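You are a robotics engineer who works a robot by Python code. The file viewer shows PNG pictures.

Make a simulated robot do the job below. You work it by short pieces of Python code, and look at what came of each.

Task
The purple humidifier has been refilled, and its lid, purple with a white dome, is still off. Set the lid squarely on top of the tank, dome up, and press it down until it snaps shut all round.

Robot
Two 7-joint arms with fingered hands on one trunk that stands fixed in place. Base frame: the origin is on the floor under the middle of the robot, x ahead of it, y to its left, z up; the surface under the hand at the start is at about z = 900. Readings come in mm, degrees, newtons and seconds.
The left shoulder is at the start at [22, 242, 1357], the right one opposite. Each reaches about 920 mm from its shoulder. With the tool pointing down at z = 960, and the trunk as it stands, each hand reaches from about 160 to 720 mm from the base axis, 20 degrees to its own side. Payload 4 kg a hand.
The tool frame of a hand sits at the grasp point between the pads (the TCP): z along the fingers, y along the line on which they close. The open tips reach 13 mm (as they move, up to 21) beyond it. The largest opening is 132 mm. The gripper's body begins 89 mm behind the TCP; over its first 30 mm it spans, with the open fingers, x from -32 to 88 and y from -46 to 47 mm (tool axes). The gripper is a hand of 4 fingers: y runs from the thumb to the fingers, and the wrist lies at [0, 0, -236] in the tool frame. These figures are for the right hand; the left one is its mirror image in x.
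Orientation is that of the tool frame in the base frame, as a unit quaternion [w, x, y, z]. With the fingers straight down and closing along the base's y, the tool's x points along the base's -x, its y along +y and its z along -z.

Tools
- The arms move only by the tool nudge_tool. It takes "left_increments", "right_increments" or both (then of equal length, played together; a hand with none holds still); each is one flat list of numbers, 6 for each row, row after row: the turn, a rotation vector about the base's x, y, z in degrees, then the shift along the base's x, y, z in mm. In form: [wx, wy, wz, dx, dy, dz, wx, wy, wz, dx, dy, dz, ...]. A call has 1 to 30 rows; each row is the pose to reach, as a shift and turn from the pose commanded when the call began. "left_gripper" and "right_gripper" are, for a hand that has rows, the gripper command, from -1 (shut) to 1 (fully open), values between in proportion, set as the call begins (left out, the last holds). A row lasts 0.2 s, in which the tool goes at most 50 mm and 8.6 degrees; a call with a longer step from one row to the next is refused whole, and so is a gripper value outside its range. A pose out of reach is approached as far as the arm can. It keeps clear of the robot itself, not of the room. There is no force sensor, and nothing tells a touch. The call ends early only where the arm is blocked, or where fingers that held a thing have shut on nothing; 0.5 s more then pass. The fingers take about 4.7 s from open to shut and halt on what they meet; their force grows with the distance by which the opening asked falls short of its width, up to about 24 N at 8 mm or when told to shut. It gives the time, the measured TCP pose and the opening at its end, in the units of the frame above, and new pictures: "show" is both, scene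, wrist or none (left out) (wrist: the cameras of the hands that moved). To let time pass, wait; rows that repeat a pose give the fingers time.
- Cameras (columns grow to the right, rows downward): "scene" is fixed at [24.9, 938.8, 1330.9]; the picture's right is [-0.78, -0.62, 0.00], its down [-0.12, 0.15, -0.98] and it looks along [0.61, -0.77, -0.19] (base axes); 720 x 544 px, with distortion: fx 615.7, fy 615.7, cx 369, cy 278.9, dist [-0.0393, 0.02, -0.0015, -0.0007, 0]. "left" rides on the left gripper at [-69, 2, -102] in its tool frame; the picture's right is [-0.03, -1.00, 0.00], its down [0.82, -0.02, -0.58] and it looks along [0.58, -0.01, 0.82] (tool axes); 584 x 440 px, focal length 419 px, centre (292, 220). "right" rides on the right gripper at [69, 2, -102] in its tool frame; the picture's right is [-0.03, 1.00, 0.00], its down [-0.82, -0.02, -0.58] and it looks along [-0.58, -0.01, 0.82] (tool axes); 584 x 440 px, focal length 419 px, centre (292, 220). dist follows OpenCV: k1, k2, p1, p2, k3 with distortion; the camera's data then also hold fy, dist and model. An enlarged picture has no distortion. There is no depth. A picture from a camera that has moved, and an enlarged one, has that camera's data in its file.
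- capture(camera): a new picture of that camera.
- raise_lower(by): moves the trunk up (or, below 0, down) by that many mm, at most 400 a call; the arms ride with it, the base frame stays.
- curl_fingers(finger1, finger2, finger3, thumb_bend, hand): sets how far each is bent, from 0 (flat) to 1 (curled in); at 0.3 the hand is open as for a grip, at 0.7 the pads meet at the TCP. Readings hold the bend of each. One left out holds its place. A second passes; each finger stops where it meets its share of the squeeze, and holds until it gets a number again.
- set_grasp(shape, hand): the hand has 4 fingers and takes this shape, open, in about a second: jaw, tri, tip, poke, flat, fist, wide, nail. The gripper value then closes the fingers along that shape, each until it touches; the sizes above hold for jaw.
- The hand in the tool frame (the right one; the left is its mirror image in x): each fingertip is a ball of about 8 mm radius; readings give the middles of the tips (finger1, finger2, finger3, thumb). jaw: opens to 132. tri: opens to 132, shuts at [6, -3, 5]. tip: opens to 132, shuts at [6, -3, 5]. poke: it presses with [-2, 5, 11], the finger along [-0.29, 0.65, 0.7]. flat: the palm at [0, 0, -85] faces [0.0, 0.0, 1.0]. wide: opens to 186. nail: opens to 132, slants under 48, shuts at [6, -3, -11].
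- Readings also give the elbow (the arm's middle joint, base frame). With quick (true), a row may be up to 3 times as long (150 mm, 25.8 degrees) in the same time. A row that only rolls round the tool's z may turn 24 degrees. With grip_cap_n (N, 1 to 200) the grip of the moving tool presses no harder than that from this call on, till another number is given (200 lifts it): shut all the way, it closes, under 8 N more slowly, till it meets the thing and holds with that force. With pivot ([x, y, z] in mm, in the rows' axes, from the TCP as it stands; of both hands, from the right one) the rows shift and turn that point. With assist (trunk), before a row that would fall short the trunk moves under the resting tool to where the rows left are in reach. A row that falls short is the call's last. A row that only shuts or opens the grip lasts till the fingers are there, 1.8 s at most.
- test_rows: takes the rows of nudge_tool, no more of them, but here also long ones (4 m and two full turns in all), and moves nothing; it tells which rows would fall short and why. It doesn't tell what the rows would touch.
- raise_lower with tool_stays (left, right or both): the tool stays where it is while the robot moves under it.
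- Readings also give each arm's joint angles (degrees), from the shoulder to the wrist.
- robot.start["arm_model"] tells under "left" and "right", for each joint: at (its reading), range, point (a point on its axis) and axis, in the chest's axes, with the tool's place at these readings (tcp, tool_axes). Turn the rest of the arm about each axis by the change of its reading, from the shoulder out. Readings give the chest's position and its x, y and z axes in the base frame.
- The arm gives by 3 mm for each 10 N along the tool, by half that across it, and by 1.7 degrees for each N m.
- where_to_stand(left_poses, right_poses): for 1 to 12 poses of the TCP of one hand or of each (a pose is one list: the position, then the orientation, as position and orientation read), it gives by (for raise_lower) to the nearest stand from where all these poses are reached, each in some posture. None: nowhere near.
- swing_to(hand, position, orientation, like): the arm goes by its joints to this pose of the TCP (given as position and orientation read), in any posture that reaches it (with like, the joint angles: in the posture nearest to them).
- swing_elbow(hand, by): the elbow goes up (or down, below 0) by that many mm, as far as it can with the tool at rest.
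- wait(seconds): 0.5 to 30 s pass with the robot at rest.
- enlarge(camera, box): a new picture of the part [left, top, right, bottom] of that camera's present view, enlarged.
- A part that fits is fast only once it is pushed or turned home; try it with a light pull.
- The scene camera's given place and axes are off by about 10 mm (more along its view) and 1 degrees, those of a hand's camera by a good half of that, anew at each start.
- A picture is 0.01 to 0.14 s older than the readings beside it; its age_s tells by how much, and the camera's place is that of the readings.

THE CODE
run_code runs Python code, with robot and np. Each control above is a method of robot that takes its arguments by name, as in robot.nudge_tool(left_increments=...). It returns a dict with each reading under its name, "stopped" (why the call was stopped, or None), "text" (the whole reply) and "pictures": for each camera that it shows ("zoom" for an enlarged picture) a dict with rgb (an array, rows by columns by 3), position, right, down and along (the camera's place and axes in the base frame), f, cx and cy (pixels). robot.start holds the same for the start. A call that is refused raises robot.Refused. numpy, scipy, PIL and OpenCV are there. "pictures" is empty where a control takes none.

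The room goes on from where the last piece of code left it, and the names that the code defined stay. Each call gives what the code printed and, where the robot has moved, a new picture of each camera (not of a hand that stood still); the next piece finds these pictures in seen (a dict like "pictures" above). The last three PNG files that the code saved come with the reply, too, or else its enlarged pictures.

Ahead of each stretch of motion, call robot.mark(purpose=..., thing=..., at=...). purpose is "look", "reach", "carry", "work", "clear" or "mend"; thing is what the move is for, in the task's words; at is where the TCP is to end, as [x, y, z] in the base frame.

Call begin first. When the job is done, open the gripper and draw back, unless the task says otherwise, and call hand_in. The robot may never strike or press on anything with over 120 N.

Request:
begin()

```text
The code runs in /workdir/runs/start0.
time_s: 0.0
left_position: [436.1, 470.8, 1407.3]
left_orientation: [0.0, 0.001, 1.0, 0.0]
left_finger_gap: 132.0
left_shape: jaw
left_bend: [0.3, 0.3, 0.3, 0.3]
left_fingertips: [[-18.1, 74.0, 5.2], [18.1, 73.5, 4.6], [17.9, -73.8, 4.8], [-18.2, -73.8, 4.4]]
left_joint angles: [-14.9, 131.3, 23.7, 82.5, -51.0, 97.4, -80.5]
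left_elbow: [114.7, 499.0, 1583.8]
right_position: [398.3, 1.4, 1413.2]
right_orientation: [0.0, 0.001, 1.0, -0.001]
right_finger_gap: 131.9
right_shape: jaw
right_bend: [0.3, 0.3, 0.3, 0.3]
right_fingertips: [[17.4, 72.9, 4.7], [-17.6, 74.1, 4.9], [-18.4, -73.8, 4.9], [18.0, -74.2, 4.2]]
right_joint angles: [113.0, 11.5, -68.7, 86.8, 112.8, -115.2, -5.2]
right_elbow: [346.7, -287.0, 1502.7]
trunk travel left (down, up): [-583.0, 172.0]
chest position: [2.8, -0.0, 1355.8]
chest axes: [[1.0, 0.0, -0.0096], [0.0, 1.0, 0.0], [0.0096, 0.0, 1.0]]
at 0 s; pictures: scene, right, left
```

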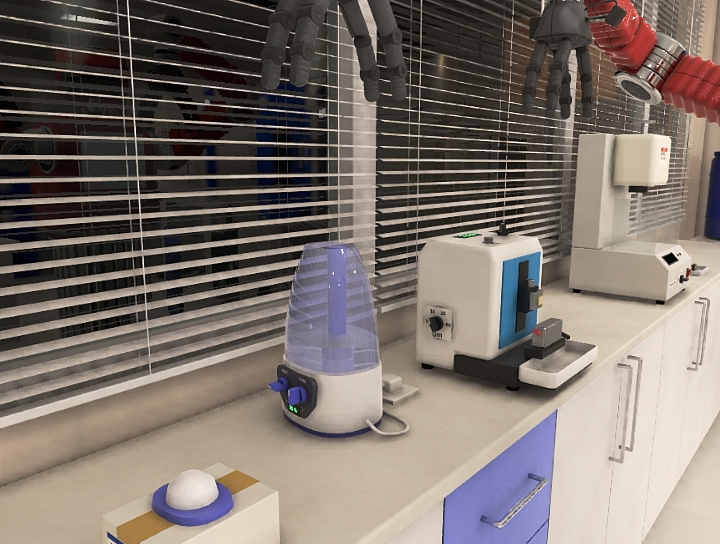

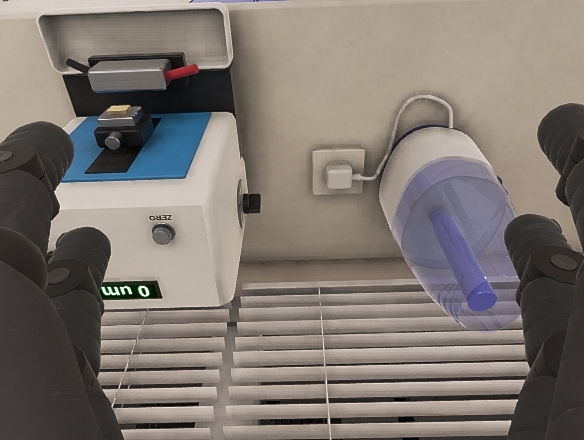

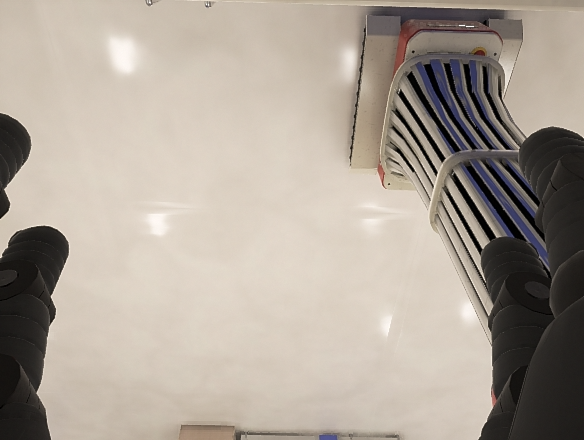

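```python
import json
for k,v in robot.start.items():
    if k=='pictures':
        for c,p in v.items():
            print(c,{a:(b if a!='rgb' else b.shape) for a,b in p.items()})
    elif k!='text': print(k,v)
z1=robot.enlarge(camera='scene',box=[120,440,270,544])
z2=robot.enlarge(camera='scene',box=[270,215,390,305])
z3=robot.enlarge(camera='right',box=[420,230,560,345])
for z in (z1,z2,z3):
    print({a:(b if a!='rgb' else b.shape) for a,b in z['pictures']['zoom'].items()})
```

```text
stopped None
time_s 0.0
left_position [436.1, 470.8, 1407.3]
left_orientation [0.0, 0.001, 1.0, 0.0]
left_finger_gap 132.0
left_shape jaw
left_bend [0.3, 0.3, 0.3, 0.3]
left_fingertips [[-18.1, 74.0, 5.2], [18.1, 73.5, 4.6], [17.9, -73.8, 4.8], [-18.2, -73.8, 4.4]]
left_joint angles [-14.9, 131.3, 23.7, 82.5, -51.0, 97.4, -80.5]
left_elbow [114.7, 499.0, 1583.8]
right_position [398.3, 1.4, 1413.2]
right_orientation [0.0, 0.001, 1.0, -0.001]
right_finger_gap 131.9
right_shape jaw
right_bend [0.3, 0.3, 0.3, 0.3]
right_fingertips [[17.4, 72.9, 4.7], [-17.6, 74.1, 4.9], [-18.4, -73.8, 4.9], [18.0, -74.2, 4.2]]
right_joint angles [113.0, 11.5, -68.7, 86.8, 112.8, -115.2, -5.2]
right_elbow [346.7, -287.0, 1502.7]
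trunk travel left (down, up) [-583.0, 172.0]
chest position [2.8, -0.0, 1355.8]
chest axes [[1.0, 0.0, -0.0096], [0.0, 1.0, 0.0], [0.0096, 0.0, 1.0]]
scene {'position': array([  24.9,  938.8, 1330.9]), 'right': array([-0.7827, -0.6224,  0.    ]), 'down': array([-0.1177,  0.1481, -0.9819]), 'along': array([ 0.6112, -0.7685, -0.1892]), 'f': 615.7, 'cx': 369.0, 'cy': 278.9, 'fy': 615.7, 'dist': array([-0.0393,  0.02  , -0.0015, -0.0007,  0.    ]), 'model': 'radial', 'age_s': 0.019, 'rgb': (544, 720, 3)}
right {'position': array([ 331.7,    4.1, 1514.9]), 'right': array([2.780e-02, 9.996e-01, 5.000e-04]), 'down': array([ 0.8164, -0.0231,  0.577 ]), 'along': array([ 0.5768, -0.0156, -0.8167]), 'f': 419.1, 'cx': 292.0, 'cy': 220.0, 'age_s': 0.036, 'rgb': (440, 584, 3)}
left {'position': array([ 504.7,  472. , 1508.8]), 'right': array([ 2.540e-02, -9.997e-01, -6.000e-04]), 'down': array([-0.8153, -0.021 ,  0.5786]), 'along': array([-0.5785, -0.0142, -0.8156]), 'f': 419.1, 'cx': 292.0, 'cy': 220.0, 'age_s': 0.019, 'rgb': (440, 584, 3)}
arm_model {'left': {'at': [-14.94, 131.26, 23.65, 82.46, -51.01, 97.44, -80.5], 'range': [[-66.0, 170.0], [-23.0, 147.0], [-147.0, 147.0], [2.0, 144.0], [-164.0, 164.0], [-115.0, 115.0], [-172.0, 172.0]], 'point': [[19.0, 170.4, 1.5], [19.0, 242.3, 1.5], [37.0, 322.1, 69.1], [108.6, 500.0, 228.6], [211.9, 506.9, 262.4], [428.7, 470.6, 293.3], [429.2, 470.6, 238.3]], 'axis': [[0.0, -1.0, 0.0], [0.9664, 0.0, -0.2571], [-0.1695, -0.7517, -0.6373], [0.2107, 0.6041, -0.7686], [-0.9767, 0.1636, -0.1391], [0.1649, 0.9863, 0.0018], [-0.0098, -0.0002, 1.0]], 'slides': [False, False, False, False, False, False, False], 'tcp': [431.0, 470.7, 56.9], 'tool_axes': [[-1.0, -0.0001, -0.0098], [-0.0001, 1.0, 0.0002], [0.0098, 0.0002, -1.0]]}, 'right': {'at': [112.96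, 11.5, -68.71, 86.85, 112.85, -115.21, -5.17], 'range': [[-66.0, 170.0], [-23.0, 147.0], [-147.0, 147.0], [2.0, 144.0], [-164.0, 164.0], [-115.0, 115.0], [-172.0, 172.0]], 'point': [[19.0, -170.5, 1.5], [19.0, -242.5, 1.5], [114.7, -263.6, 42.1], [338.8, -284.8, 149.5], [374.8, -198.4, 205.2], [392.2, 1.5, 300.0], [392.8, 1.5, 245.0]], 'axis': [[0.0, -1.0, 0.0], [0.3908, 0.0, -0.9205], [0.902, -0.1994, 0.383], [-0.4308, -0.3558, 0.8294], [0.0787, 0.9007, 0.4272], [0.9957, -0.0916, 0.0098], [0.0099, 0.0006, -1.0]], 'slides': [False, False, False, False, False, False, False], 'tcp': [394.6, 1.6, 63.7], 'tool_axes': [[-0.9999, 0.0016, -0.0099], [0.0016, 1.0, 0.0006], [0.0099, 0.0006, -1.0]]}}
{'position': array([  24.9,  938.8, 1330.9]), 'right': array([-0.7827, -0.6224,  0.    ]), 'down': array([-0.1177,  0.1481, -0.9819]), 'along': array([ 0.6112, -0.7685, -0.1892]), 'f': 2906.8, 'cx': 1189.2, 'cy': -743.4, 'age_s': 0.019, 'rgb': (546, 720, 3)}
{'position': array([  24.9,  938.8, 1330.9]), 'right': array([-0.7827, -0.6224,  0.    ]), 'down': array([-0.1177,  0.1481, -0.9819]), 'along': array([ 0.6112, -0.7685, -0.1892]), 'f': 3691.3, 'cx': 593.9, 'cy': 386.3, 'age_s': 0.019, 'rgb': (546, 720, 3)}
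{'position': array([ 331.7,    4.1, 1514.9]), 'right': array([2.780e-02, 9.996e-01, 5.000e-04]), 'down': array([ 0.8164, -0.0231,  0.577 ]), 'along': array([ 0.5768, -0.0156, -0.8167]), 'f': 1603.4, 'cx': -465.6, 'cy': -38.3, 'age_s': 0.036, 'rgb': (440, 584, 3)}
at 0 s; pictures: 002_zoom.png, 003_zoom.png, 004_zoom.png
```

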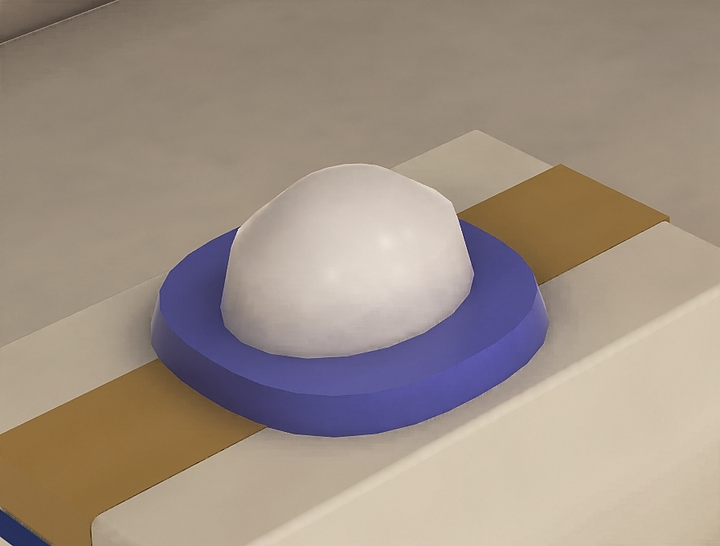

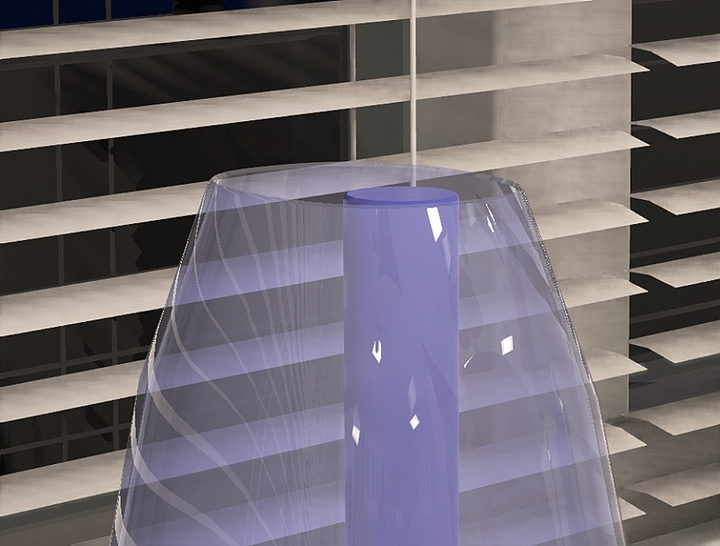

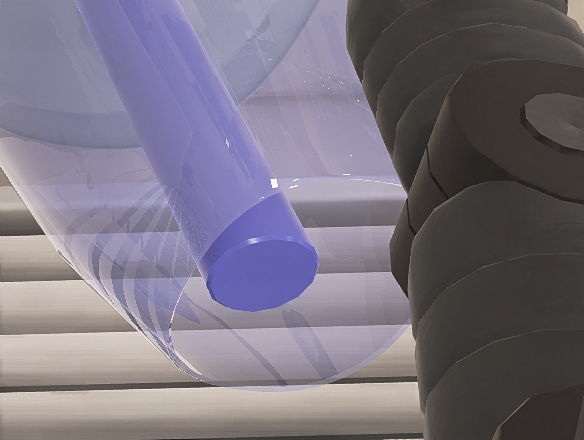

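```python
import cv2
from PIL import Image, ImageDraw
from scipy.spatial.transform import Rotation as Rot
def ray(p,u,v):
    if 'dist' in p:
        K=np.array([[p['f'],0,p['cx']],[0,p['fy'],p['cy']],[0,0,1]])
        x,y=cv2.undistortPoints(np.array([[[u,v]]],float),K,np.array(p['dist'],float))[0,0]
    else:
        x=(u-p['cx'])/p['f'];y=(v-p['cy'])/p['f']
    d=p['along']+x*p['right']+y*p['down']
    return np.array(p['position'],float),d/np.linalg.norm(d)
def onz(p,u,v,z):
    o,d=ray(p,u,v);return o+d*(z-o[2])/d[2]
def tri(*rs):
    A=np.zeros((3,3));b=np.zeros(3)
    for o,d in rs:
        M=np.eye(3)-np.outer(d,d);A+=M;b+=M@o
    x=np.linalg.solve(A,b)
    return x,[np.linalg.norm(np.cross(x-o,d)) for o,d in rs]
def proj(p,X):
    X=np.atleast_2d(X)-p['position']
    z=X@p['along'];x=X@p['right']/z;y=X@p['down']/z
    if 'dist' in p:
        k1,k2,p1,p2,k3=p['dist'];r2=x*x+y*y;s=1+k1*r2+k2*r2**2+k3*r2**3
        x,y=x*s+2*p1*x*y+p2*(r2+2*x*x),y*s+p1*(r2+2*y*y)+2*p2*x*y
    return np.stack([p['cx']+p['f']*x,p['cy']+p['f']*y],1)
np.set_printoptions(precision=2,suppress=True)
Z1,Z2,Z3=[z['pictures']['zoom'] for z in (z1,z2,z3)]
S0=robot.start['pictures']['scene'];R0=robot.start['pictures']['right']
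print(tri(ray(Z2,401,195),ray(Z3,262,273)))
print('socket', tri(ray(S0,392,380),ray(R0,340,178)))
print('zero', tri(ray(S0,488,237),ray(R0,162,236)))
for z in (900,950,1000,1030,1060): print(z,onz(Z1,350,335,z), np.linalg.norm(onz(Z1,151,335,z)-onz(Z1,549,335,z)))
z4=robot.enlarge(camera='scene',box=[250,225,430,450])
z5=robot.enlarge(camera='right',box=[360,80,560,345])
z6=robot.enlarge(camera='scene',box=[80,400,300,544])
```

```text
(array([ 675.  ,  203.12, 1193.17]), [np.float64(1.261923462090399), np.float64(1.2619234620904325)])
socket (array([661.66,  71.01, 934.5 ]), [np.float64(0.6320597644014594), np.float64(0.6320597644014253)])
zero (array([ 580.99, -131.31, 1185.09]), [np.float64(0.5164793290165973), np.float64(0.5164793290167231)])
900 [642.67 523.17 900.  ] 106.59698194178868
950 [570.98 571.4  950.  ] 94.22787287451216
1000 [ 499.3   619.62 1000.  ] 81.85876380723572
1030 [ 456.29  648.56 1030.  ] 74.43729836686985
1060 [ 413.28  677.5  1060.  ] 67.01583292650398
at 0 s; pictures: 005_zoom.png, 006_zoom.png, 007_zoom.png
```

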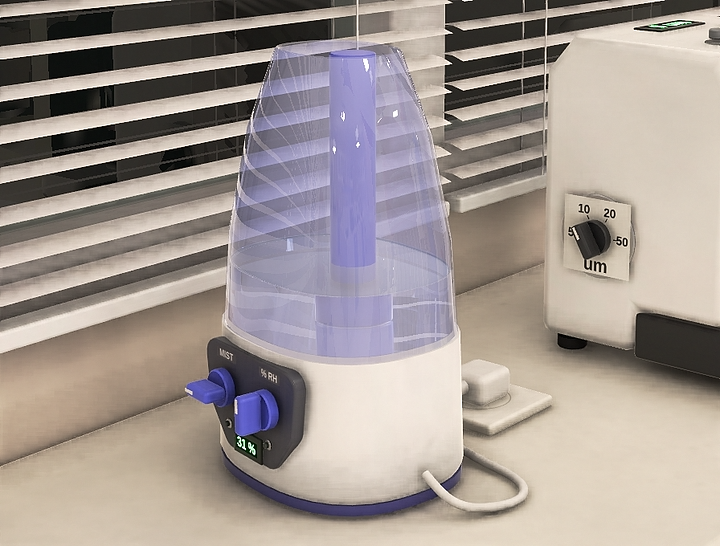

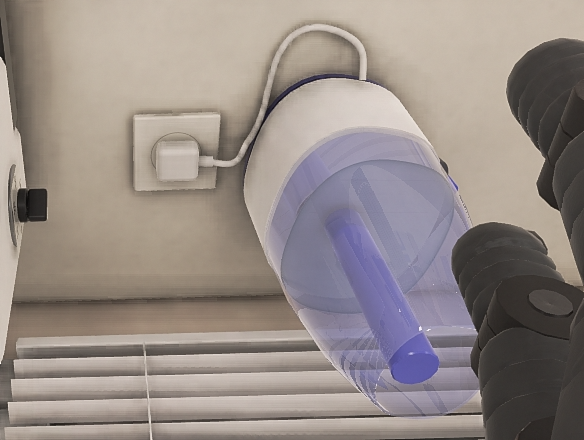

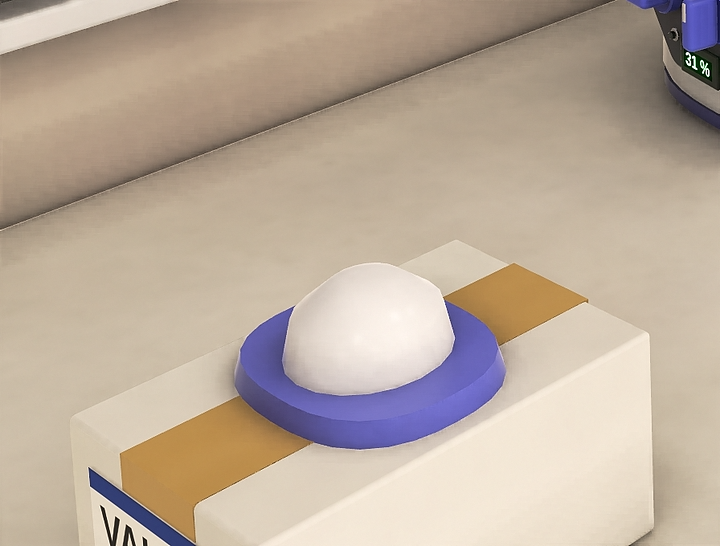

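```python
Z4,Z5,Z6=[z['pictures']['zoom'] for z in (z4,z5,z6)]
b=onz(Z6,653,529,900);print(b)
o,d=ray(Z6,650,331);t=np.dot(b[:2]-o[:2],d[:2])/np.dot(d[:2],d[:2]);print(o+t*d)
zb=(o+t*d)[2]
for uv in [(650,331),(457,239),(70,415)]: print(onz(Z6,*uv,zb))
def crop(p,box,s,name,pts=None,grid=None,gain=None):
    im=Image.fromarray(p['rgb']).crop(box);im=im.resize((int(im.width*s),int(im.height*s)),Image.BICUBIC)
    dr=ImageDraw.Draw(im)
    if grid:
        for x in range((box[0]//grid+1)*grid,box[2],grid):
            dr.line([((x-box[0]+.5)*s,0),((x-box[0]+.5)*s,8)],fill=(255,255,0));dr.text(((x-box[0])*s,9),str(x),fill=(255,255,0))
        for y in range((box[1]//grid+1)*grid,box[3],grid):
            dr.line([(0,(y-box[1]+.5)*s),(8,(y-box[1]+.5)*s)],fill=(255,255,0));dr.text((9,(y-box[1])*s),str(y),fill=(255,255,0))
    if pts is not None:
        cols=[(255,0,0),(0,255,0),(255,255,0),(0,255,255),(255,0,255)]
        for i,P in enumerate(pts):
            for u,v in P:
                x=(u-box[0]+.5)*s;y=(v-box[1]+.5)*s
                dr.ellipse([x-1.2,y-1.2,x+1.2,y+1.2],fill=cols[i%5])
    im.save(name)
z7=robot.enlarge(camera='right',box=[450,266,540,338]);Z7=z7['pictures']['zoom']
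crop(Z7,(0,0,584,440),2,'a.png',grid=50)
crop(Z2,(190,130,550,240),4,'b.png',grid=20)
crop(Z1,(130,150,570,450),3,'c.png',grid=20)
```

```text
[487.13 518.87 900.  ]
[486.43 518.1  974.75]
[486.43 518.1  974.75]
[590.01 518.02 974.75]
[592.52 666.25 974.75]
at 0 s; pictures: a.png, b.png, c.png
```

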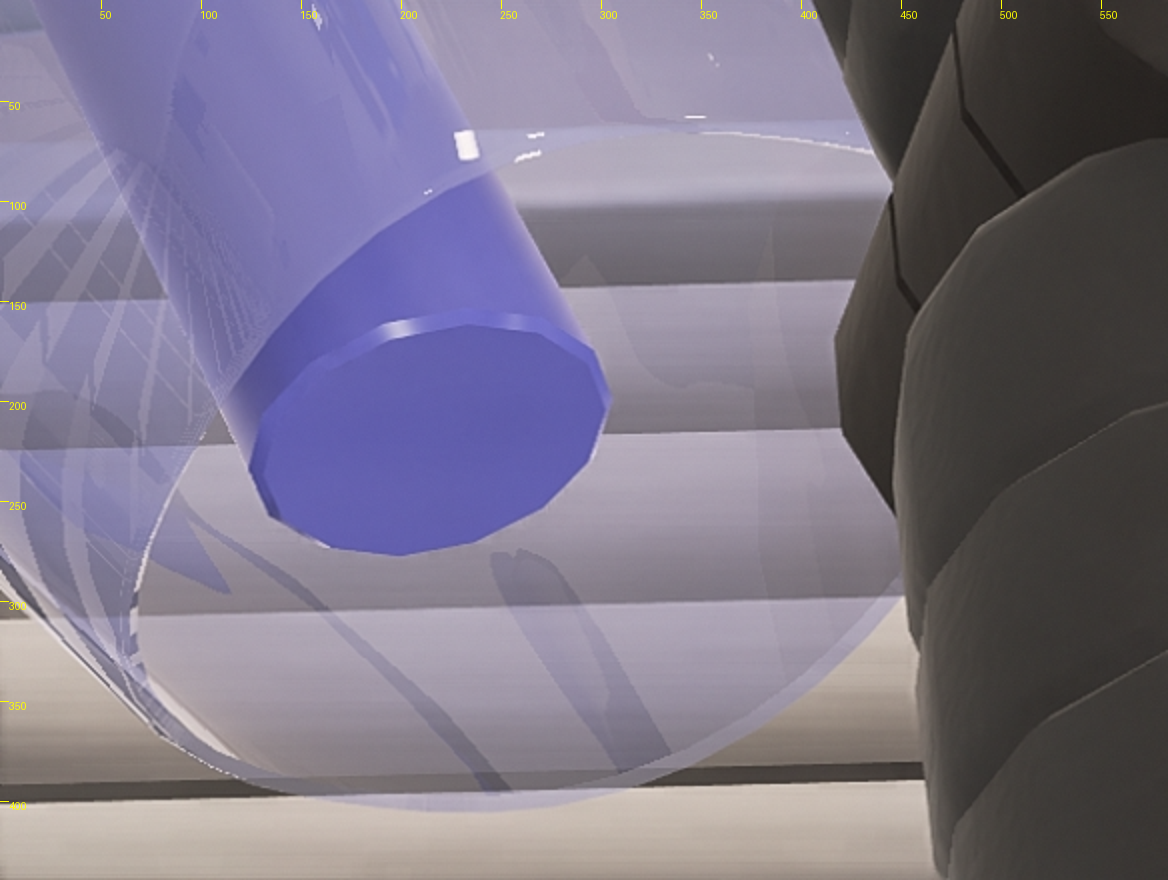

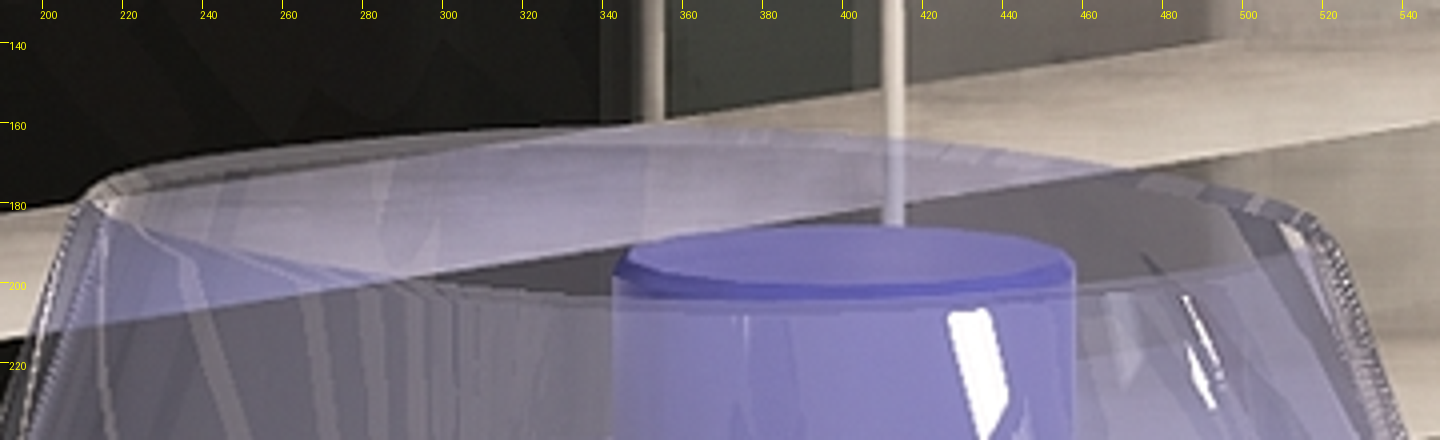

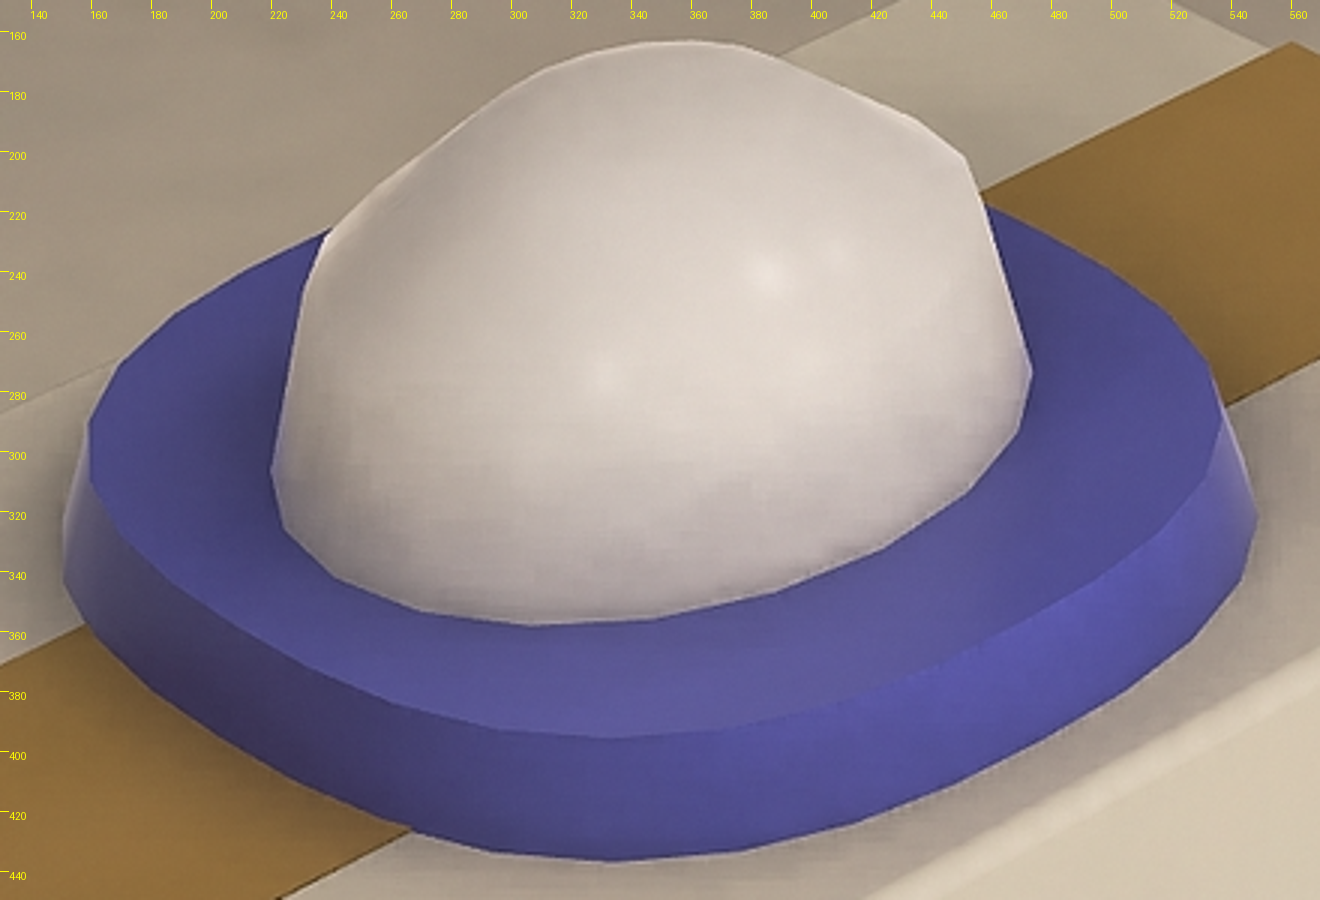

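```python
from scipy.optimize import least_squares
def cv(pts,box,s): return [((x/s)+box[0]-.5,(y/s)+box[1]-.5) for x,y in pts]
ltop=cv([(330,229),(245,270),(175,314),(118,367),(88,424),(90,480),(122,533),(172,583),(236,626),(308,668),(393,703),(497,729),(615,738),(735,728),(845,702),(938,667),(1020,626),(1095,582),(1160,532),(1205,478),(1222,420),(1210,365),(1168,312),(1108,267),(1042,231),(988,203)],(130,150),3)
lbot=cv([(63,580),(95,637),(150,690),(218,737),(295,781),(385,822),(495,852),(615,861),(742,852),(858,822),(955,783),(1045,738),(1125,691),(1192,640),(1241,580),(1257,518)],(130,150),3)
dome=cv([(272,470),(284,530),(335,578),(420,611),(530,626),(652,619),(775,593),(885,548),(968,492),(1019,430),(1032,372)],(130,150),3)
def fitse(P,n0=2.4,fixn=None,th0=0):
    P=np.array(P)[:,:2];c=P.mean(0)
    def res(q):
        d=P-q[:2];c_,s_=np.cos(q[4]),np.sin(q[4]);x=d@[c_,s_];y=d@[-s_,c_]
        n=fixn or q[5]
        r=(np.abs(x/q[2])**n+np.abs(y/q[3])**n)**(1/n)
        return np.hypot(x,y)*(1-1/r)
    best=None
    for th in np.radians([0,20,45,70]):
        r=least_squares(res,[*c,42,40,th,n0],bounds=([-1e4,-1e4,5,5,-9,1.99],[1e4,1e4,200,200,9,6]))
        if best is None or r.cost<best.cost: best=r
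    q=best.x.copy();q[4]=np.degrees(q[4]);return q,np.sqrt(np.mean(best.fun**2))
print('bot',fitse([onz(Z1,u,v,975) for u,v in lbot]))
for h in (9,10,11,12): print('top',h,fitse([onz(Z1,u,v,975+h) for u,v in ltop]))
print('dome',fitse([onz(Z1,u,v,985) for u,v in dome],fixn=2))
rim=cv([(872,153),(790,138),(700,132),(610,139),(520,161),(450,187),(380,232),(310,290),(250,362),(200,440),(165,505),(140,580),(135,640),(150,690),(190,740),(240,772),(350,803),(470,813),(580,800),(680,769),(780,715),(850,660),(900,603)],(0,0),2)
print('rim',fitse([onz(Z7,u,v,1195) for u,v in rim]))
tube=cv([(264,470),(282,420),(330,372),(398,338),(470,325),(540,333),(592,362),(609,408),(590,460),(545,508),(475,542),(400,555),(330,547),(280,517)],(0,0),2)
print('tube',fitse([onz(Z7,u,v,1193.2) for u,v in tube],fixn=2))
def ortho(p,c,z,half,s,name):
    n=int(2*half*s);g=(np.arange(n)+.5)/s-half
    X=np.stack([c[0]-np.repeat(g,n),c[1]-np.tile(g,n),np.full(n*n,z)],1)
    uv=proj(p,X).astype(np.float32).reshape(n,n,2)
    im=cv2.remap(p['rgb'],uv[...,0],uv[...,1],cv2.INTER_CUBIC)
    if name: Image.fromarray(im).save(name)
    return im
ortho(Z1,(535,595),985,70,5,'a.png')
ortho(Z3,(675,215),1195,70,5,'b.png')
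```

```text
bot (array([539.67, 592.47,  45.53,  36.69,  -0.52,   2.54]), np.float64(0.055883625180106505))
top 9 (array([537.83, 593.43,  42.92,  34.96,  -0.35,   2.47]), np.float64(0.0601969062020974))
top 10 (array([536.35, 594.42,  42.8 ,  34.86,  -0.35,   2.47]), np.float64(0.06002337807812538))
top 11 (array([534.88, 595.42,  42.68,  34.76,  -0.35,   2.47]), np.float64(0.05984984995418733))
top 12 (array([533.4 , 596.42,  42.55,  34.66,  -0.35,   2.47]), np.float64(0.05967632183021537))
dome (array([536.26, 594.57,  26.73,  27.11, 103.25,   2.4 ]), np.float64(0.03560719639852129))
rim (array([678.99, 216.01,  35.88,  43.13,  80.17,   2.41]), np.float64(0.1517134488176977))
tube (array([674.43, 203.02,  14.57,  14.92,  32.06,   2.4 ]), np.float64(0.07834094754260608))
at 0 s; pictures: a.png, b.png
```

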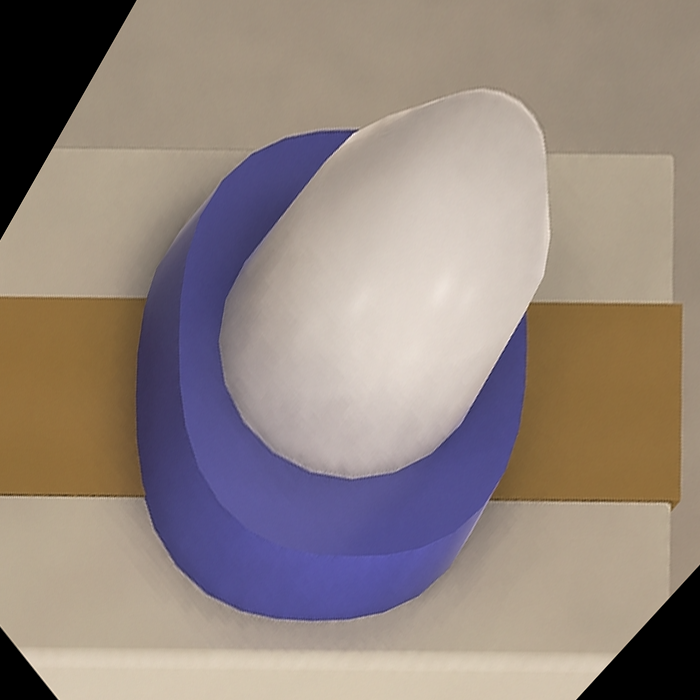

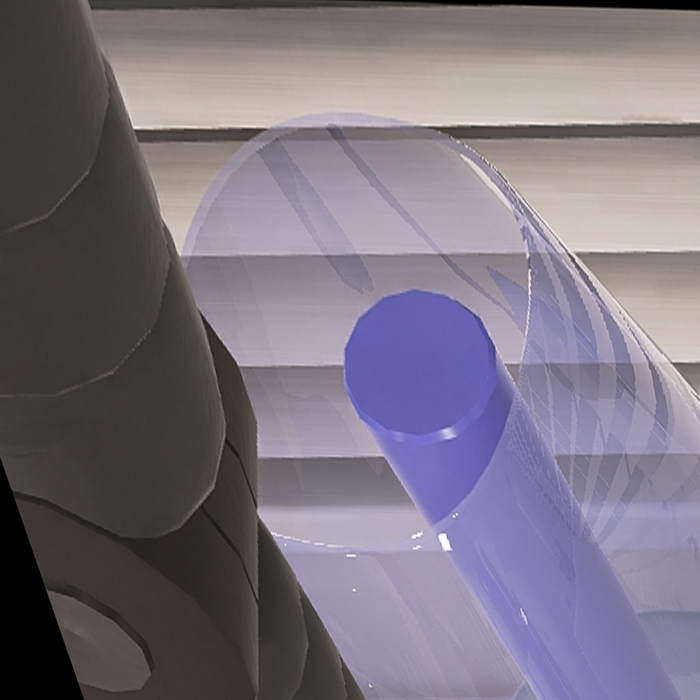

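```python
def liney(r1,r2):
    (o1,d1),(o2,d2)=r1,r2
    t=np.linalg.solve(np.array([[d1[0],-d2[0]],[d1[2],-d2[2]]]),[o2[0]-o1[0],o2[2]-o1[2]])
    return o1+t[0]*d1,o2+t[1]*d2
print('wall foot',onz(Z5,150,300,900),onz(Z4,100,427,900))
print('rail bottom front',liney(ray(Z5,150,336),ray(Z4,100,348)))
# dome profile
c=np.array([539.7,592.4])
for uv in cv([(303,290),(325,237),(380,185),(540,72),(690,40),(915,118),(965,157)],(130,150),3):
    o,d=ray(Z1,*uv);n=(c-o[:2]);n/=np.linalg.norm(n);t=np.dot(c-o[:2],n)/np.dot(d[:2],n);X=o+t*d
    print(np.linalg.norm(X[:2]-c),X[2])
def quat(yaw):
    q=(Rot.from_euler('z',yaw,degrees=True)*Rot.from_quat([0,1,0,0])).as_quat();return [q[3],q[0],q[1],q[2]]
p0=np.array(robot.start['left_position'])
for yaw in (0,45,90,-90,180):
    rows=[]
    for P,yw in [([540,592,1100],yaw),([540,592,996],yaw),([540,592,1100],yaw),([580,470,1260],yaw-4),([679,216,1260],yaw-12),([679,216,1200],yaw-12)]:
        rows+=[0,0,yw,*(np.array(P)-p0)]
    print(yaw,robot.test_rows(left_increments=[float(x) for x in rows])['text'])
```

```text
wall foot [863.62  48.67 900.  ] [877.35 266.01 900.  ]
rail bottom front (array([851.25,  44.12, 972.68]), array([851.25, 283.46, 972.68]))
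23.882036343203595 997.5230218969125
22.121470206052244 1001.4366617444989
18.09187974630965 1004.8870086593508
6.495887203939897 1011.9452759413784
4.140801897488107 1012.7634209952138
19.80378106832457 1003.9401611828472
23.24493415347603 1000.214821333902
0 left hand would fall short: row 2, 5, 6 (row 2: joint 1 at its end (1 is at the shoulder); short by 34.0 mm and 0.0 degrees; another posture of the arm reaches the last pose; with assist the robot looks for a place from which the rows are in reach)
left fingertips at the last pose, as now bent (base frame): [[711.0, 285.0, 1196.0], [676.0, 292.0, 1196.0], [645.0, 147.0, 1196.0], [680.0, 140.0, 1196.0]]
45 left hand would fall short: row 2, 5, 6 (row 2: joint 1 at its end (1 is at the shoulder); short by 34.0 mm and 0.0 degrees; another posture of the arm reaches the last pose; with assist the robot looks for a place from which the rows are in reach)
left fingertips at the last pose, as now bent (base frame): [[653.0, 288.0, 1196.0], [622.0, 268.0, 1196.0], [703.0, 144.0, 1196.0], [733.0, 164.0, 1196.0]]
90 left hand would fall short: row 2, 5, 6 (row 2: joint 1 at its end (1 is at the shoulder); short by 34.0 mm and 0.0 degrees; another posture of the arm reaches the last pose; with assist the robot looks for a place from which the rows are in reach)
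left fingertips at the last pose, as now bent (base frame): [[609.0, 249.0, 1196.0], [602.0, 214.0, 1196.0], [746.0, 183.0, 1196.0], [754.0, 218.0, 1196.0]]
-90 left hand would fall short: row 1, 2, 3, 4, 5, 6 (row 1: joint 1, 7 at its end (1 is at the shoulder); short by 35.0 mm and 9.0 degrees; another posture of the arm reaches the last pose; with assist the robot looks for a place from which the rows are in reach)
left fingertips at the last pose, as now bent (base frame): [[746.0, 183.0, 1196.0], [754.0, 218.0, 1196.0], [609.0, 249.0, 1196.0], [602.0, 214.0, 1196.0]]
180 left hand would fall short: row 2, 5, 6 (row 2: joint 1 at its end (1 is at the shoulder); short by 32.0 mm and 0.0 degrees; another posture of the arm reaches the last pose; with assist the robot looks for a place from which the rows are in reach)
left fingertips at the last pose, as now bent (base frame): [[645.0, 147.0, 1196.0], [680.0, 140.0, 1196.0], [711.0, 285.0, 1196.0], [676.0, 292.0, 1196.0]]
at 0 s; pictures: scene
```

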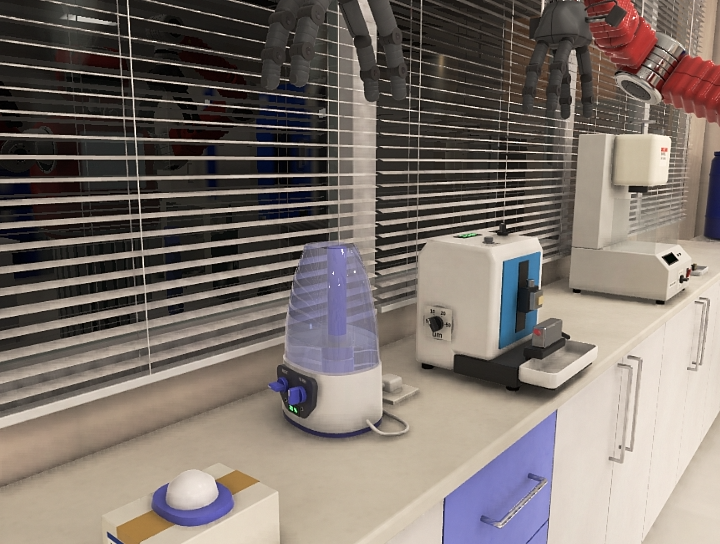

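```python
AM=robot.start['arm_model']['left']
CP=np.array(robot.start['chest position']);CA=np.array(robot.start['chest axes']).T
def fk(q,cp=CP,ca=CA,full=False):
    R=np.eye(3);t=np.zeros(3);pts=[]
    for i in range(7):
        a=np.array(AM['axis'][i]);p=np.array(AM['point'][i])
        pts.append(cp+ca@(R@p+t))
        Ri=Rot.from_rotvec(a/np.linalg.norm(a)*np.radians(q[i]-AM['at'][i])).as_matrix()
        t=R@(p-Ri@p)+t;R=R@Ri
    P=cp+ca@(R@np.array(AM['tcp'])+t);O=ca@R@np.array(AM['tool_axes']).T
    return (P,O,np.array(pts)) if full else (P,O)
print(fk(AM['at'],full=True))
lo,hi=np.array(AM['range']).T
def Ryaw(y): return (Rot.from_euler('z',y,degrees=True)*Rot.from_quat([0,1,0,0])).as_matrix()
def ik(P,O,q0,cp=CP,w=0.02):
    def res(q):
        p,o=fk(q,cp);return np.r_[p-P,np.degrees(Rot.from_matrix(o@O.T).as_rotvec())*3,w*(q-q0)]
    r=least_squares(res,np.clip(q0,lo+1,hi-1),bounds=(lo,hi));return r.x,np.linalg.norm(r.fun[:6])
rng=np.random.default_rng(0)
for P,y in [([540,592,996],0),([679,216,1205],-12),([679,216,1250],-12)]:
    print(P);out=[]
    for k in range(14):
        q,e=ik(np.array(P),Ryaw(y),rng.uniform(lo,hi),w=0.003)
        if e<12: out.append((fk(q,full=True)[2][3],q,e))
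    for el,q,e in sorted(out,key=lambda a:a[0][2]): print('  ',el.round(),q.round(),round(e,1))
print(robot.where_to_stand(left_poses=[[540,592,996,*quat(0)],[679,216,1250,*quat(-12)],[679,216,1195,*quat(-12)]])['text'])
```

```text
(array([ 434.35,  470.7 , 1408.56]), array([[-1., -0.,  0.],
       [-0.,  1.,  0.],
       [-0.,  0., -1.]]), array([[  21.81,  170.4 , 1357.12],
       [  21.81,  242.3 , 1357.12],
       [  40.46,  322.1 , 1424.54],
       [ 113.59,  500.  , 1583.36],
       [ 217.22,  506.9 , 1616.17],
       [ 434.32,  470.6 , 1644.98],
       [ 434.29,  470.6 , 1589.98]]))
[540, 592, 996]
   [ 255.  440. 1176.] [  47.   33.    9.   52. -164.  105. -117.] 0.0
   [ 226.  498. 1220.] [  50.   49.  -28.   52. -128.   95. -102.] 0.0
   [ 346.  327. 1241.] [  70.    9.   75.   52.  117.   91. -149.] 0.0
   [ 222.  521. 1265.] [  61.   56.  -58.   52. -107.   86.  -97.] 0.0
   [ 228.  527. 1311.] [ 78.  58. -92.  52. -87.  76. -96.] 0.0
   [ 364.  328. 1316.] [ 85.   9. 106.  52. -95. -75.  28.] 0.0
   [ 233.  526. 1326.] [  84.   58. -104.   52.  -81.   72.  -97.] 0.0
   [ 240.  522. 1345.] [  91.   56. -119.   52.  -71.   68.  -98.] 0.0
   [ 359.  353. 1365.] [  95.   14.  128.   52. -120.  -63.   32.] 0.0
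   [ 261.  504. 1380.] [ 102.   50. -147.   52.  -50.   60. -103.] 0.0
   [ 343.  388. 1397.] [ 102.   22.  147.   52.   35.   55. -140.] 0.0
[679, 216, 1205]
   [ 375.  264. 1328.] [  81.    6.  -25.   38.   28. -115.   90.] 0.0
   [ 375.  274. 1334.] [  83.    8.  -33.   38. -142.  113.  -88.] 0.0
   [ 375.  251. 1391.] [  98.   -3.  114.    2.   66.  100. -101.] 10.7
   [ 373.  252. 1407.] [  97.   -3.   76.    2.  -76. -100.   79.] 10.7
   [ 366.  310. 1409.] [100.  16. -96.  38.  98. -95. 100.] 0.0
   [ 371.  244. 1420.] [  97.   -3.   39.    2.  141.  101. -100.] 10.7
   [ 364.  306. 1425.] [ 103.   15. -108.   38.  -71.   91.  -81.] 0.0
   [ 354.  182. 1467.] [ 113.  -13.  147.   38.   35.   81. -111.] 0.0
[679, 216, 1250]
   [ 376.  264. 1371.] [  89.    6.  -33.   33.   37. -115.   90.] 0.0
   [ 376.  264. 1371.] [  89.    6.  -33.   33.   37. -115.   90.] 0.0
   [ 372.  188. 1374.] [  89.  -12.   37.   32.  138.  114. -111.] 0.0
   [ 375.  275. 1379.] [  91.    9.  -44.   33.   49. -113.   93.] 0.0
   [ 370.  292. 1408.] [  97.   13.  -74.   33.   79. -105.   97.] 0.0
   [ 368.  293. 1417.] [100.  13. -83.  32. -93. 102. -83.] 0.0
   [ 366.  294. 1425.] [102.  13. -90.  32. -86. 100. -83.] 0.0
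   [ 365.  294. 1430.] [103.  13. -95.  32. -82.  99. -83.] 0.0
   [ 365.  293. 1433.] [104.  13. -98.  33. 101. -98.  97.] 0.0
by: None
at 0 s; pictures: scene
```

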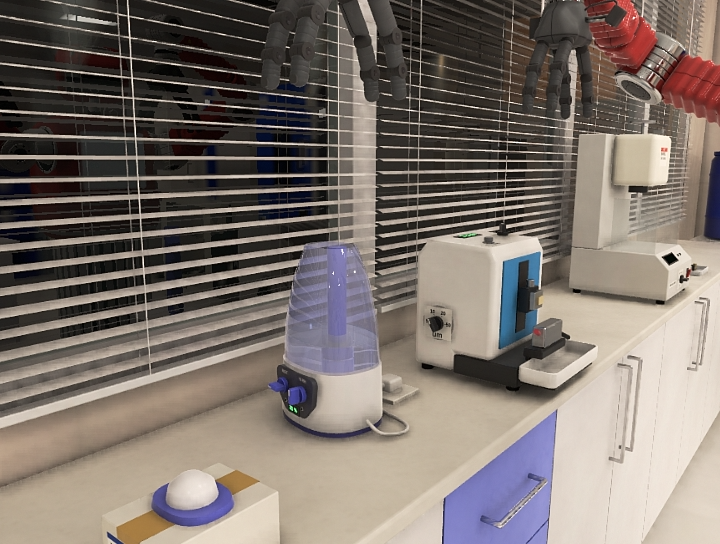

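```python
for P,y in [([540,592,996],0),([679,216,1250],-12),([679,216,1225],-12),([679,216,1205],-12),([679,216,1190],-12),([660,216,1215],-12),([640,216,1215],-12)]:
    print(P,robot.where_to_stand(left_poses=[[*P,*[float(a) for a in quat(y)]]])['text'])
def quatR(R):
    q=Rot.from_matrix(R).as_quat();return [float(q[3]),float(q[0]),float(q[1]),float(q[2])]
for tilt in (5,10,20):
    R=Rot.from_euler('y',-tilt,degrees=True).as_matrix()@Ryaw(0)
    print(tilt,R[:,2],robot.where_to_stand(left_poses=[[540,592,996,*quatR(R)],[679,216,1240,*quatR(R)],[679,216,1195,*quatR(R)]])['text'])
rows=[]
for P,yw in [([580,470,1300],-4),([679,216,1260],-12),([679,216,1210],-12)]:
    rows+=[0,0,yw,*(np.array(P)-p0)]
print(robot.test_rows(left_increments=[float(x) for x in rows]))
```

```text
[540, 592, 996] by: -200.0
[679, 216, 1250] by: None
[679, 216, 1225] by: None
[679, 216, 1205] by: None
[679, 216, 1190] by: None
[660, 216, 1215] by: 0.0
[640, 216, 1215] by: 0.0
5 [ 0.09  0.   -1.  ] by: 0.0
10 [ 0.17  0.   -0.98] by: 0.0
20 [ 0.34  0.   -0.94] by: 0.0
{'stopped': None, 'text': 'left hand would fall short: row 2, 3 (row 2: joint 1, 2 at its end (1 is at the shoulder); short by 133.0 mm and 4.0 degrees; another posture of the arm reaches the last pose; with assist the robot looks for a place from which the rows are in reach)\nleft fingertips at the last pose, as now bent (base frame): [[711.0, 285.0, 1206.0], [676.0, 292.0, 1206.0], [645.0, 147.0, 1206.0], [680.0, 140.0, 1206.0]]', 'left hand would fall short': 'row 2, 3 (row 2: joint 1, 2 at its end (1 is at the shoulder); short by 133.0 mm and 4.0 degrees; another posture of the arm reaches the last pose; with assist the robot looks for a place from which the rows are in reach)', 'left fingertips at the last pose, as now bent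 (base frame)': [[711.0, 285.0, 1206.0], [676.0, 292.0, 1206.0], [645.0, 147.0, 1206.0], [680.0, 140.0, 1206.0]], 'pictures': {}}
at 0 s; pictures: scene
```

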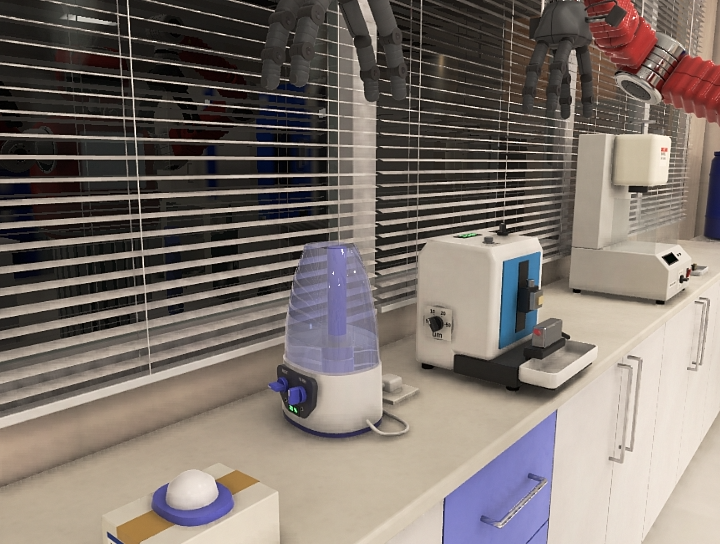

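```python
def Rt(yaw,tilt): return Rot.from_euler('z',yaw,degrees=True).as_matrix()@Rot.from_euler('y',-tilt,degrees=True).as_matrix()@Ryaw(0)
q1,e=ik(np.array([538,592,1070]),Rt(0,5),np.array([80,62,-90,58,-85,80,-96.]));print(q1,e)
q0=np.array(AM['at'])
for s in np.linspace(0,1,11):
    P,O,pts=fk(q0+s*(q1-q0),full=True);print(P.round(),O[:,2],pts[3].round())
q=q1
for P,y in [([540,592,996],0),([540,592,1100],0),([580,470,1240],-4),([640,330,1250],-8),([679,216,1245],-12),([679,216,1215],-12),([679,216,1190],-12)]:
    q,e=ik(np.array(P),Rt(y,5),q);print(P,q.round(),round(e,2),fk(q,full=True)[2][3].round())
```

```text
[ 84.11  65.86 -89.29  64.33 -90.    79.24 -91.56] 0.003293780190929294
[ 434.  471. 1409.] [ 0.  0. -1.] [ 114.  500. 1583.]
[ 408.  554. 1397.] [ 0.07 -0.02 -1.  ] [  72.  529. 1560.]
[ 379.  620. 1365.] [ 0.13 -0.06 -0.99] [  40.  554. 1526.]
[ 358.  667. 1316.] [ 0.16 -0.1  -0.98] [  20.  573. 1486.]
[ 348.  692. 1257.] [ 0.17 -0.14 -0.98] [  15.  587. 1443.]
[ 355.  698. 1196.] [ 0.16 -0.18 -0.97] [  23.  594. 1402.]
[ 375.  687. 1140.] [ 0.15 -0.21 -0.97] [  44.  596. 1366.]
[ 407.  665. 1097.] [ 0.12 -0.21 -0.97] [  75.  593. 1340.]
[ 447.  638. 1069.] [ 0.09 -0.18 -0.98] [ 113.  584. 1326.]
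[ 492.  612. 1060.] [ 0.08 -0.11 -0.99] [ 154.  570. 1325.]
[ 538.  592. 1070.] [ 0.09 -0.   -1.  ] [ 194.  552. 1338.]
[540, 592, 996] [ 77.  63. -91.  60. -89.  71. -93.] 0.0 [ 205.  543. 1312.]
[540, 592, 1100] [ 87.  66. -88.  64. -91.  83. -92.] 0.0 [ 194.  553. 1347.]
[580, 470, 1240] [100.  55. -86.  69. -90.  99. -81.] 0.0 [ 244.  516. 1398.]
[640, 330, 1250] [101.  37. -86.  61. -89.  98. -74.] 0.0 [ 316.  433. 1412.]
[679, 216, 1245] [100.  20. -86.  47. -90.  96. -76.] 0.01 [ 359.  336. 1416.]
[679, 216, 1215] [ 97.  22. -87.  49. -90.  94. -74.] 0.0 [ 359.  344. 1400.]
[679, 216, 1190] [ 95.  22. -87.  51. -91.  92. -74.] 0.0 [ 359.  348. 1388.]
at 0 s; pictures: none, as the robot has not moved
```

```python
robot.mark(purpose='reach',thing='humidifier lid',at=[540,592,998])
r=robot.swing_to(hand='left',position=[535,592,1085],orientation=quatR(Rt(0,5)),like=[85,66,-89,64,-90,80,-92])
print(r['text'])
```

```text
time_s: 5.5
left_position: [534.9, 591.6, 1086.4]
left_orientation: [0.042, 0.001, 0.999, -0.002]
left_finger_gap: 132.0
left_shape: jaw
left_bend: [0.3, 0.3, 0.3, 0.3]
left_fingertips: [[-18.1, 74.0, 5.2], [18.1, 73.5, 4.6], [17.9, -73.8, 4.8], [-18.2, -73.8, 4.4]]
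left_joint angles: [82.9, 66.9, -84.9, 65.9, -91.7, 82.1, -91.1]
left_elbow: [187.6, 556.1, 1338.0]
right_position: [398.1, 1.5, 1413.4]
right_orientation: [-0.001, 0.001, 1.0, -0.001]
right_finger_gap: 131.9
right_shape: jaw
right_bend: [0.3, 0.3, 0.3, 0.3]
right_fingertips: [[17.4, 72.9, 4.7], [-17.6, 74.1, 4.9], [-18.4, -73.8, 4.9], [18.0, -74.2, 4.2]]
right_joint angles: [112.8, 11.6, -68.8, 87.1, 112.8, -115.0, -5.1]
right_elbow: [343.2, -283.9, 1504.9]
trunk travel left (down, up): [-583.0, 172.0]
chest position: [3.0, 1.3, 1358.5]
chest axes: [[1.0, 0.0001, -0.0093], [-0.0001, 1.0, -0.0001], [0.0093, 0.0001, 1.0]]
at 5 s; pictures: scene, left
```

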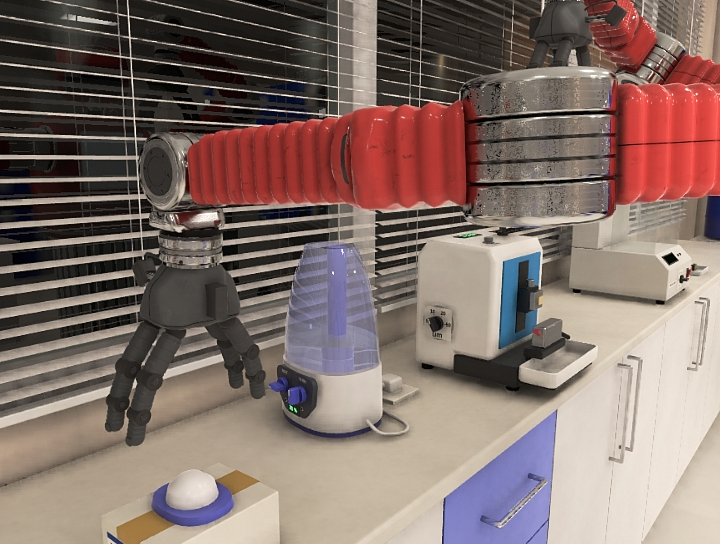

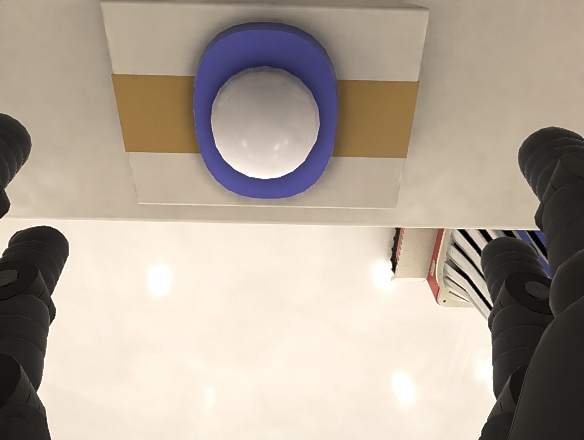

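```python
rA=r;LA=seen['left'];SA=seen['scene']
def Rq(q): return Rot.from_quat([q[1],q[2],q[3],q[0]]).as_matrix()
def tips(r,h='left'): return np.array(r[h+'_position'])+np.array(r[h+'_fingertips'])@Rq(r[h+'_orientation']).T
print(tips(rA));print(proj(SA,tips(rA)));print(proj(LA,tips(rA)))
print({a:b for a,b in LA.items() if a!='rgb'})
def zoom(c,b): return robot.enlarge(camera=c,box=[int(x) for x in b])['pictures']['zoom']
ZL=zoom('left',[140,15,392,205])
ZF1=zoom('scene',[70,375,190,465]);ZF2=zoom('scene',[190,335,310,425])
def circ(p,X,rad,n=40):
    d=X-p['position'];D=np.linalg.norm(d);d=d/D;a=np.cross(d,[0.3,0.2,1]);a/=np.linalg.norm(a);b=np.cross(d,a)
    t=np.linspace(0,2*np.pi,n,endpoint=False)
    return proj(p,X+rad*(np.outer(np.cos(t),a)+np.outer(np.sin(t),b)))
crop(ZL,(100,0,490,440),2.5,'a.png',grid=50)
crop(ZF1,(150,200,500,480),2,'b1.png',pts=[circ(ZF1,X,8) for X in tips(rA)])
crop(ZF2,(180,160,530,440),2,'b2.png',pts=[circ(ZF2,X,8) for X in tips(rA)])
def hcat(fs,name):
    ims=[Image.open(f) for f in fs];W=sum(i.width for i in ims);H=max(i.height for i in ims);o=Image.new('RGB',(W,H));x=0
    for i in ims:o.paste(i,(x,0));x+=i.width
    import os
    for f in fs: os.remove(f)
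    o.save(name)
hcat(['b1.png','b2.png'],'b.png')
crop(LA,(0,0,584,440),2,'c.png',pts=[circ(LA,X,8) for X in tips(rA)])
```

```text
[[ 553.53  665.54 1082.45]
 [ 517.41  665.11 1080.01]
 [ 517.31  517.81 1080.4 ]
 [ 553.25  517.75 1083.83]]
[[112.4  427.37]
 [133.73 440.31]
 [256.23 393.65]
 [234.85 383.35]]
[[ 11.42 138.61]
 [ 52.79 244.7 ]
 [510.29 253.09]
 [553.8  152.46]]
{'position': array([ 593.7,  591.1, 1191.9]), 'right': array([ 0.02, -1.  ,  0.01]), 'down': array([-0.86, -0.02,  0.51]), 'along': array([-0.51, -0.02, -0.86]), 'f': 419.1, 'cx': 292.0, 'cy': 220.0, 'age_s': 0.021}
at 5 s; pictures: a.png, b.png, c.png
```

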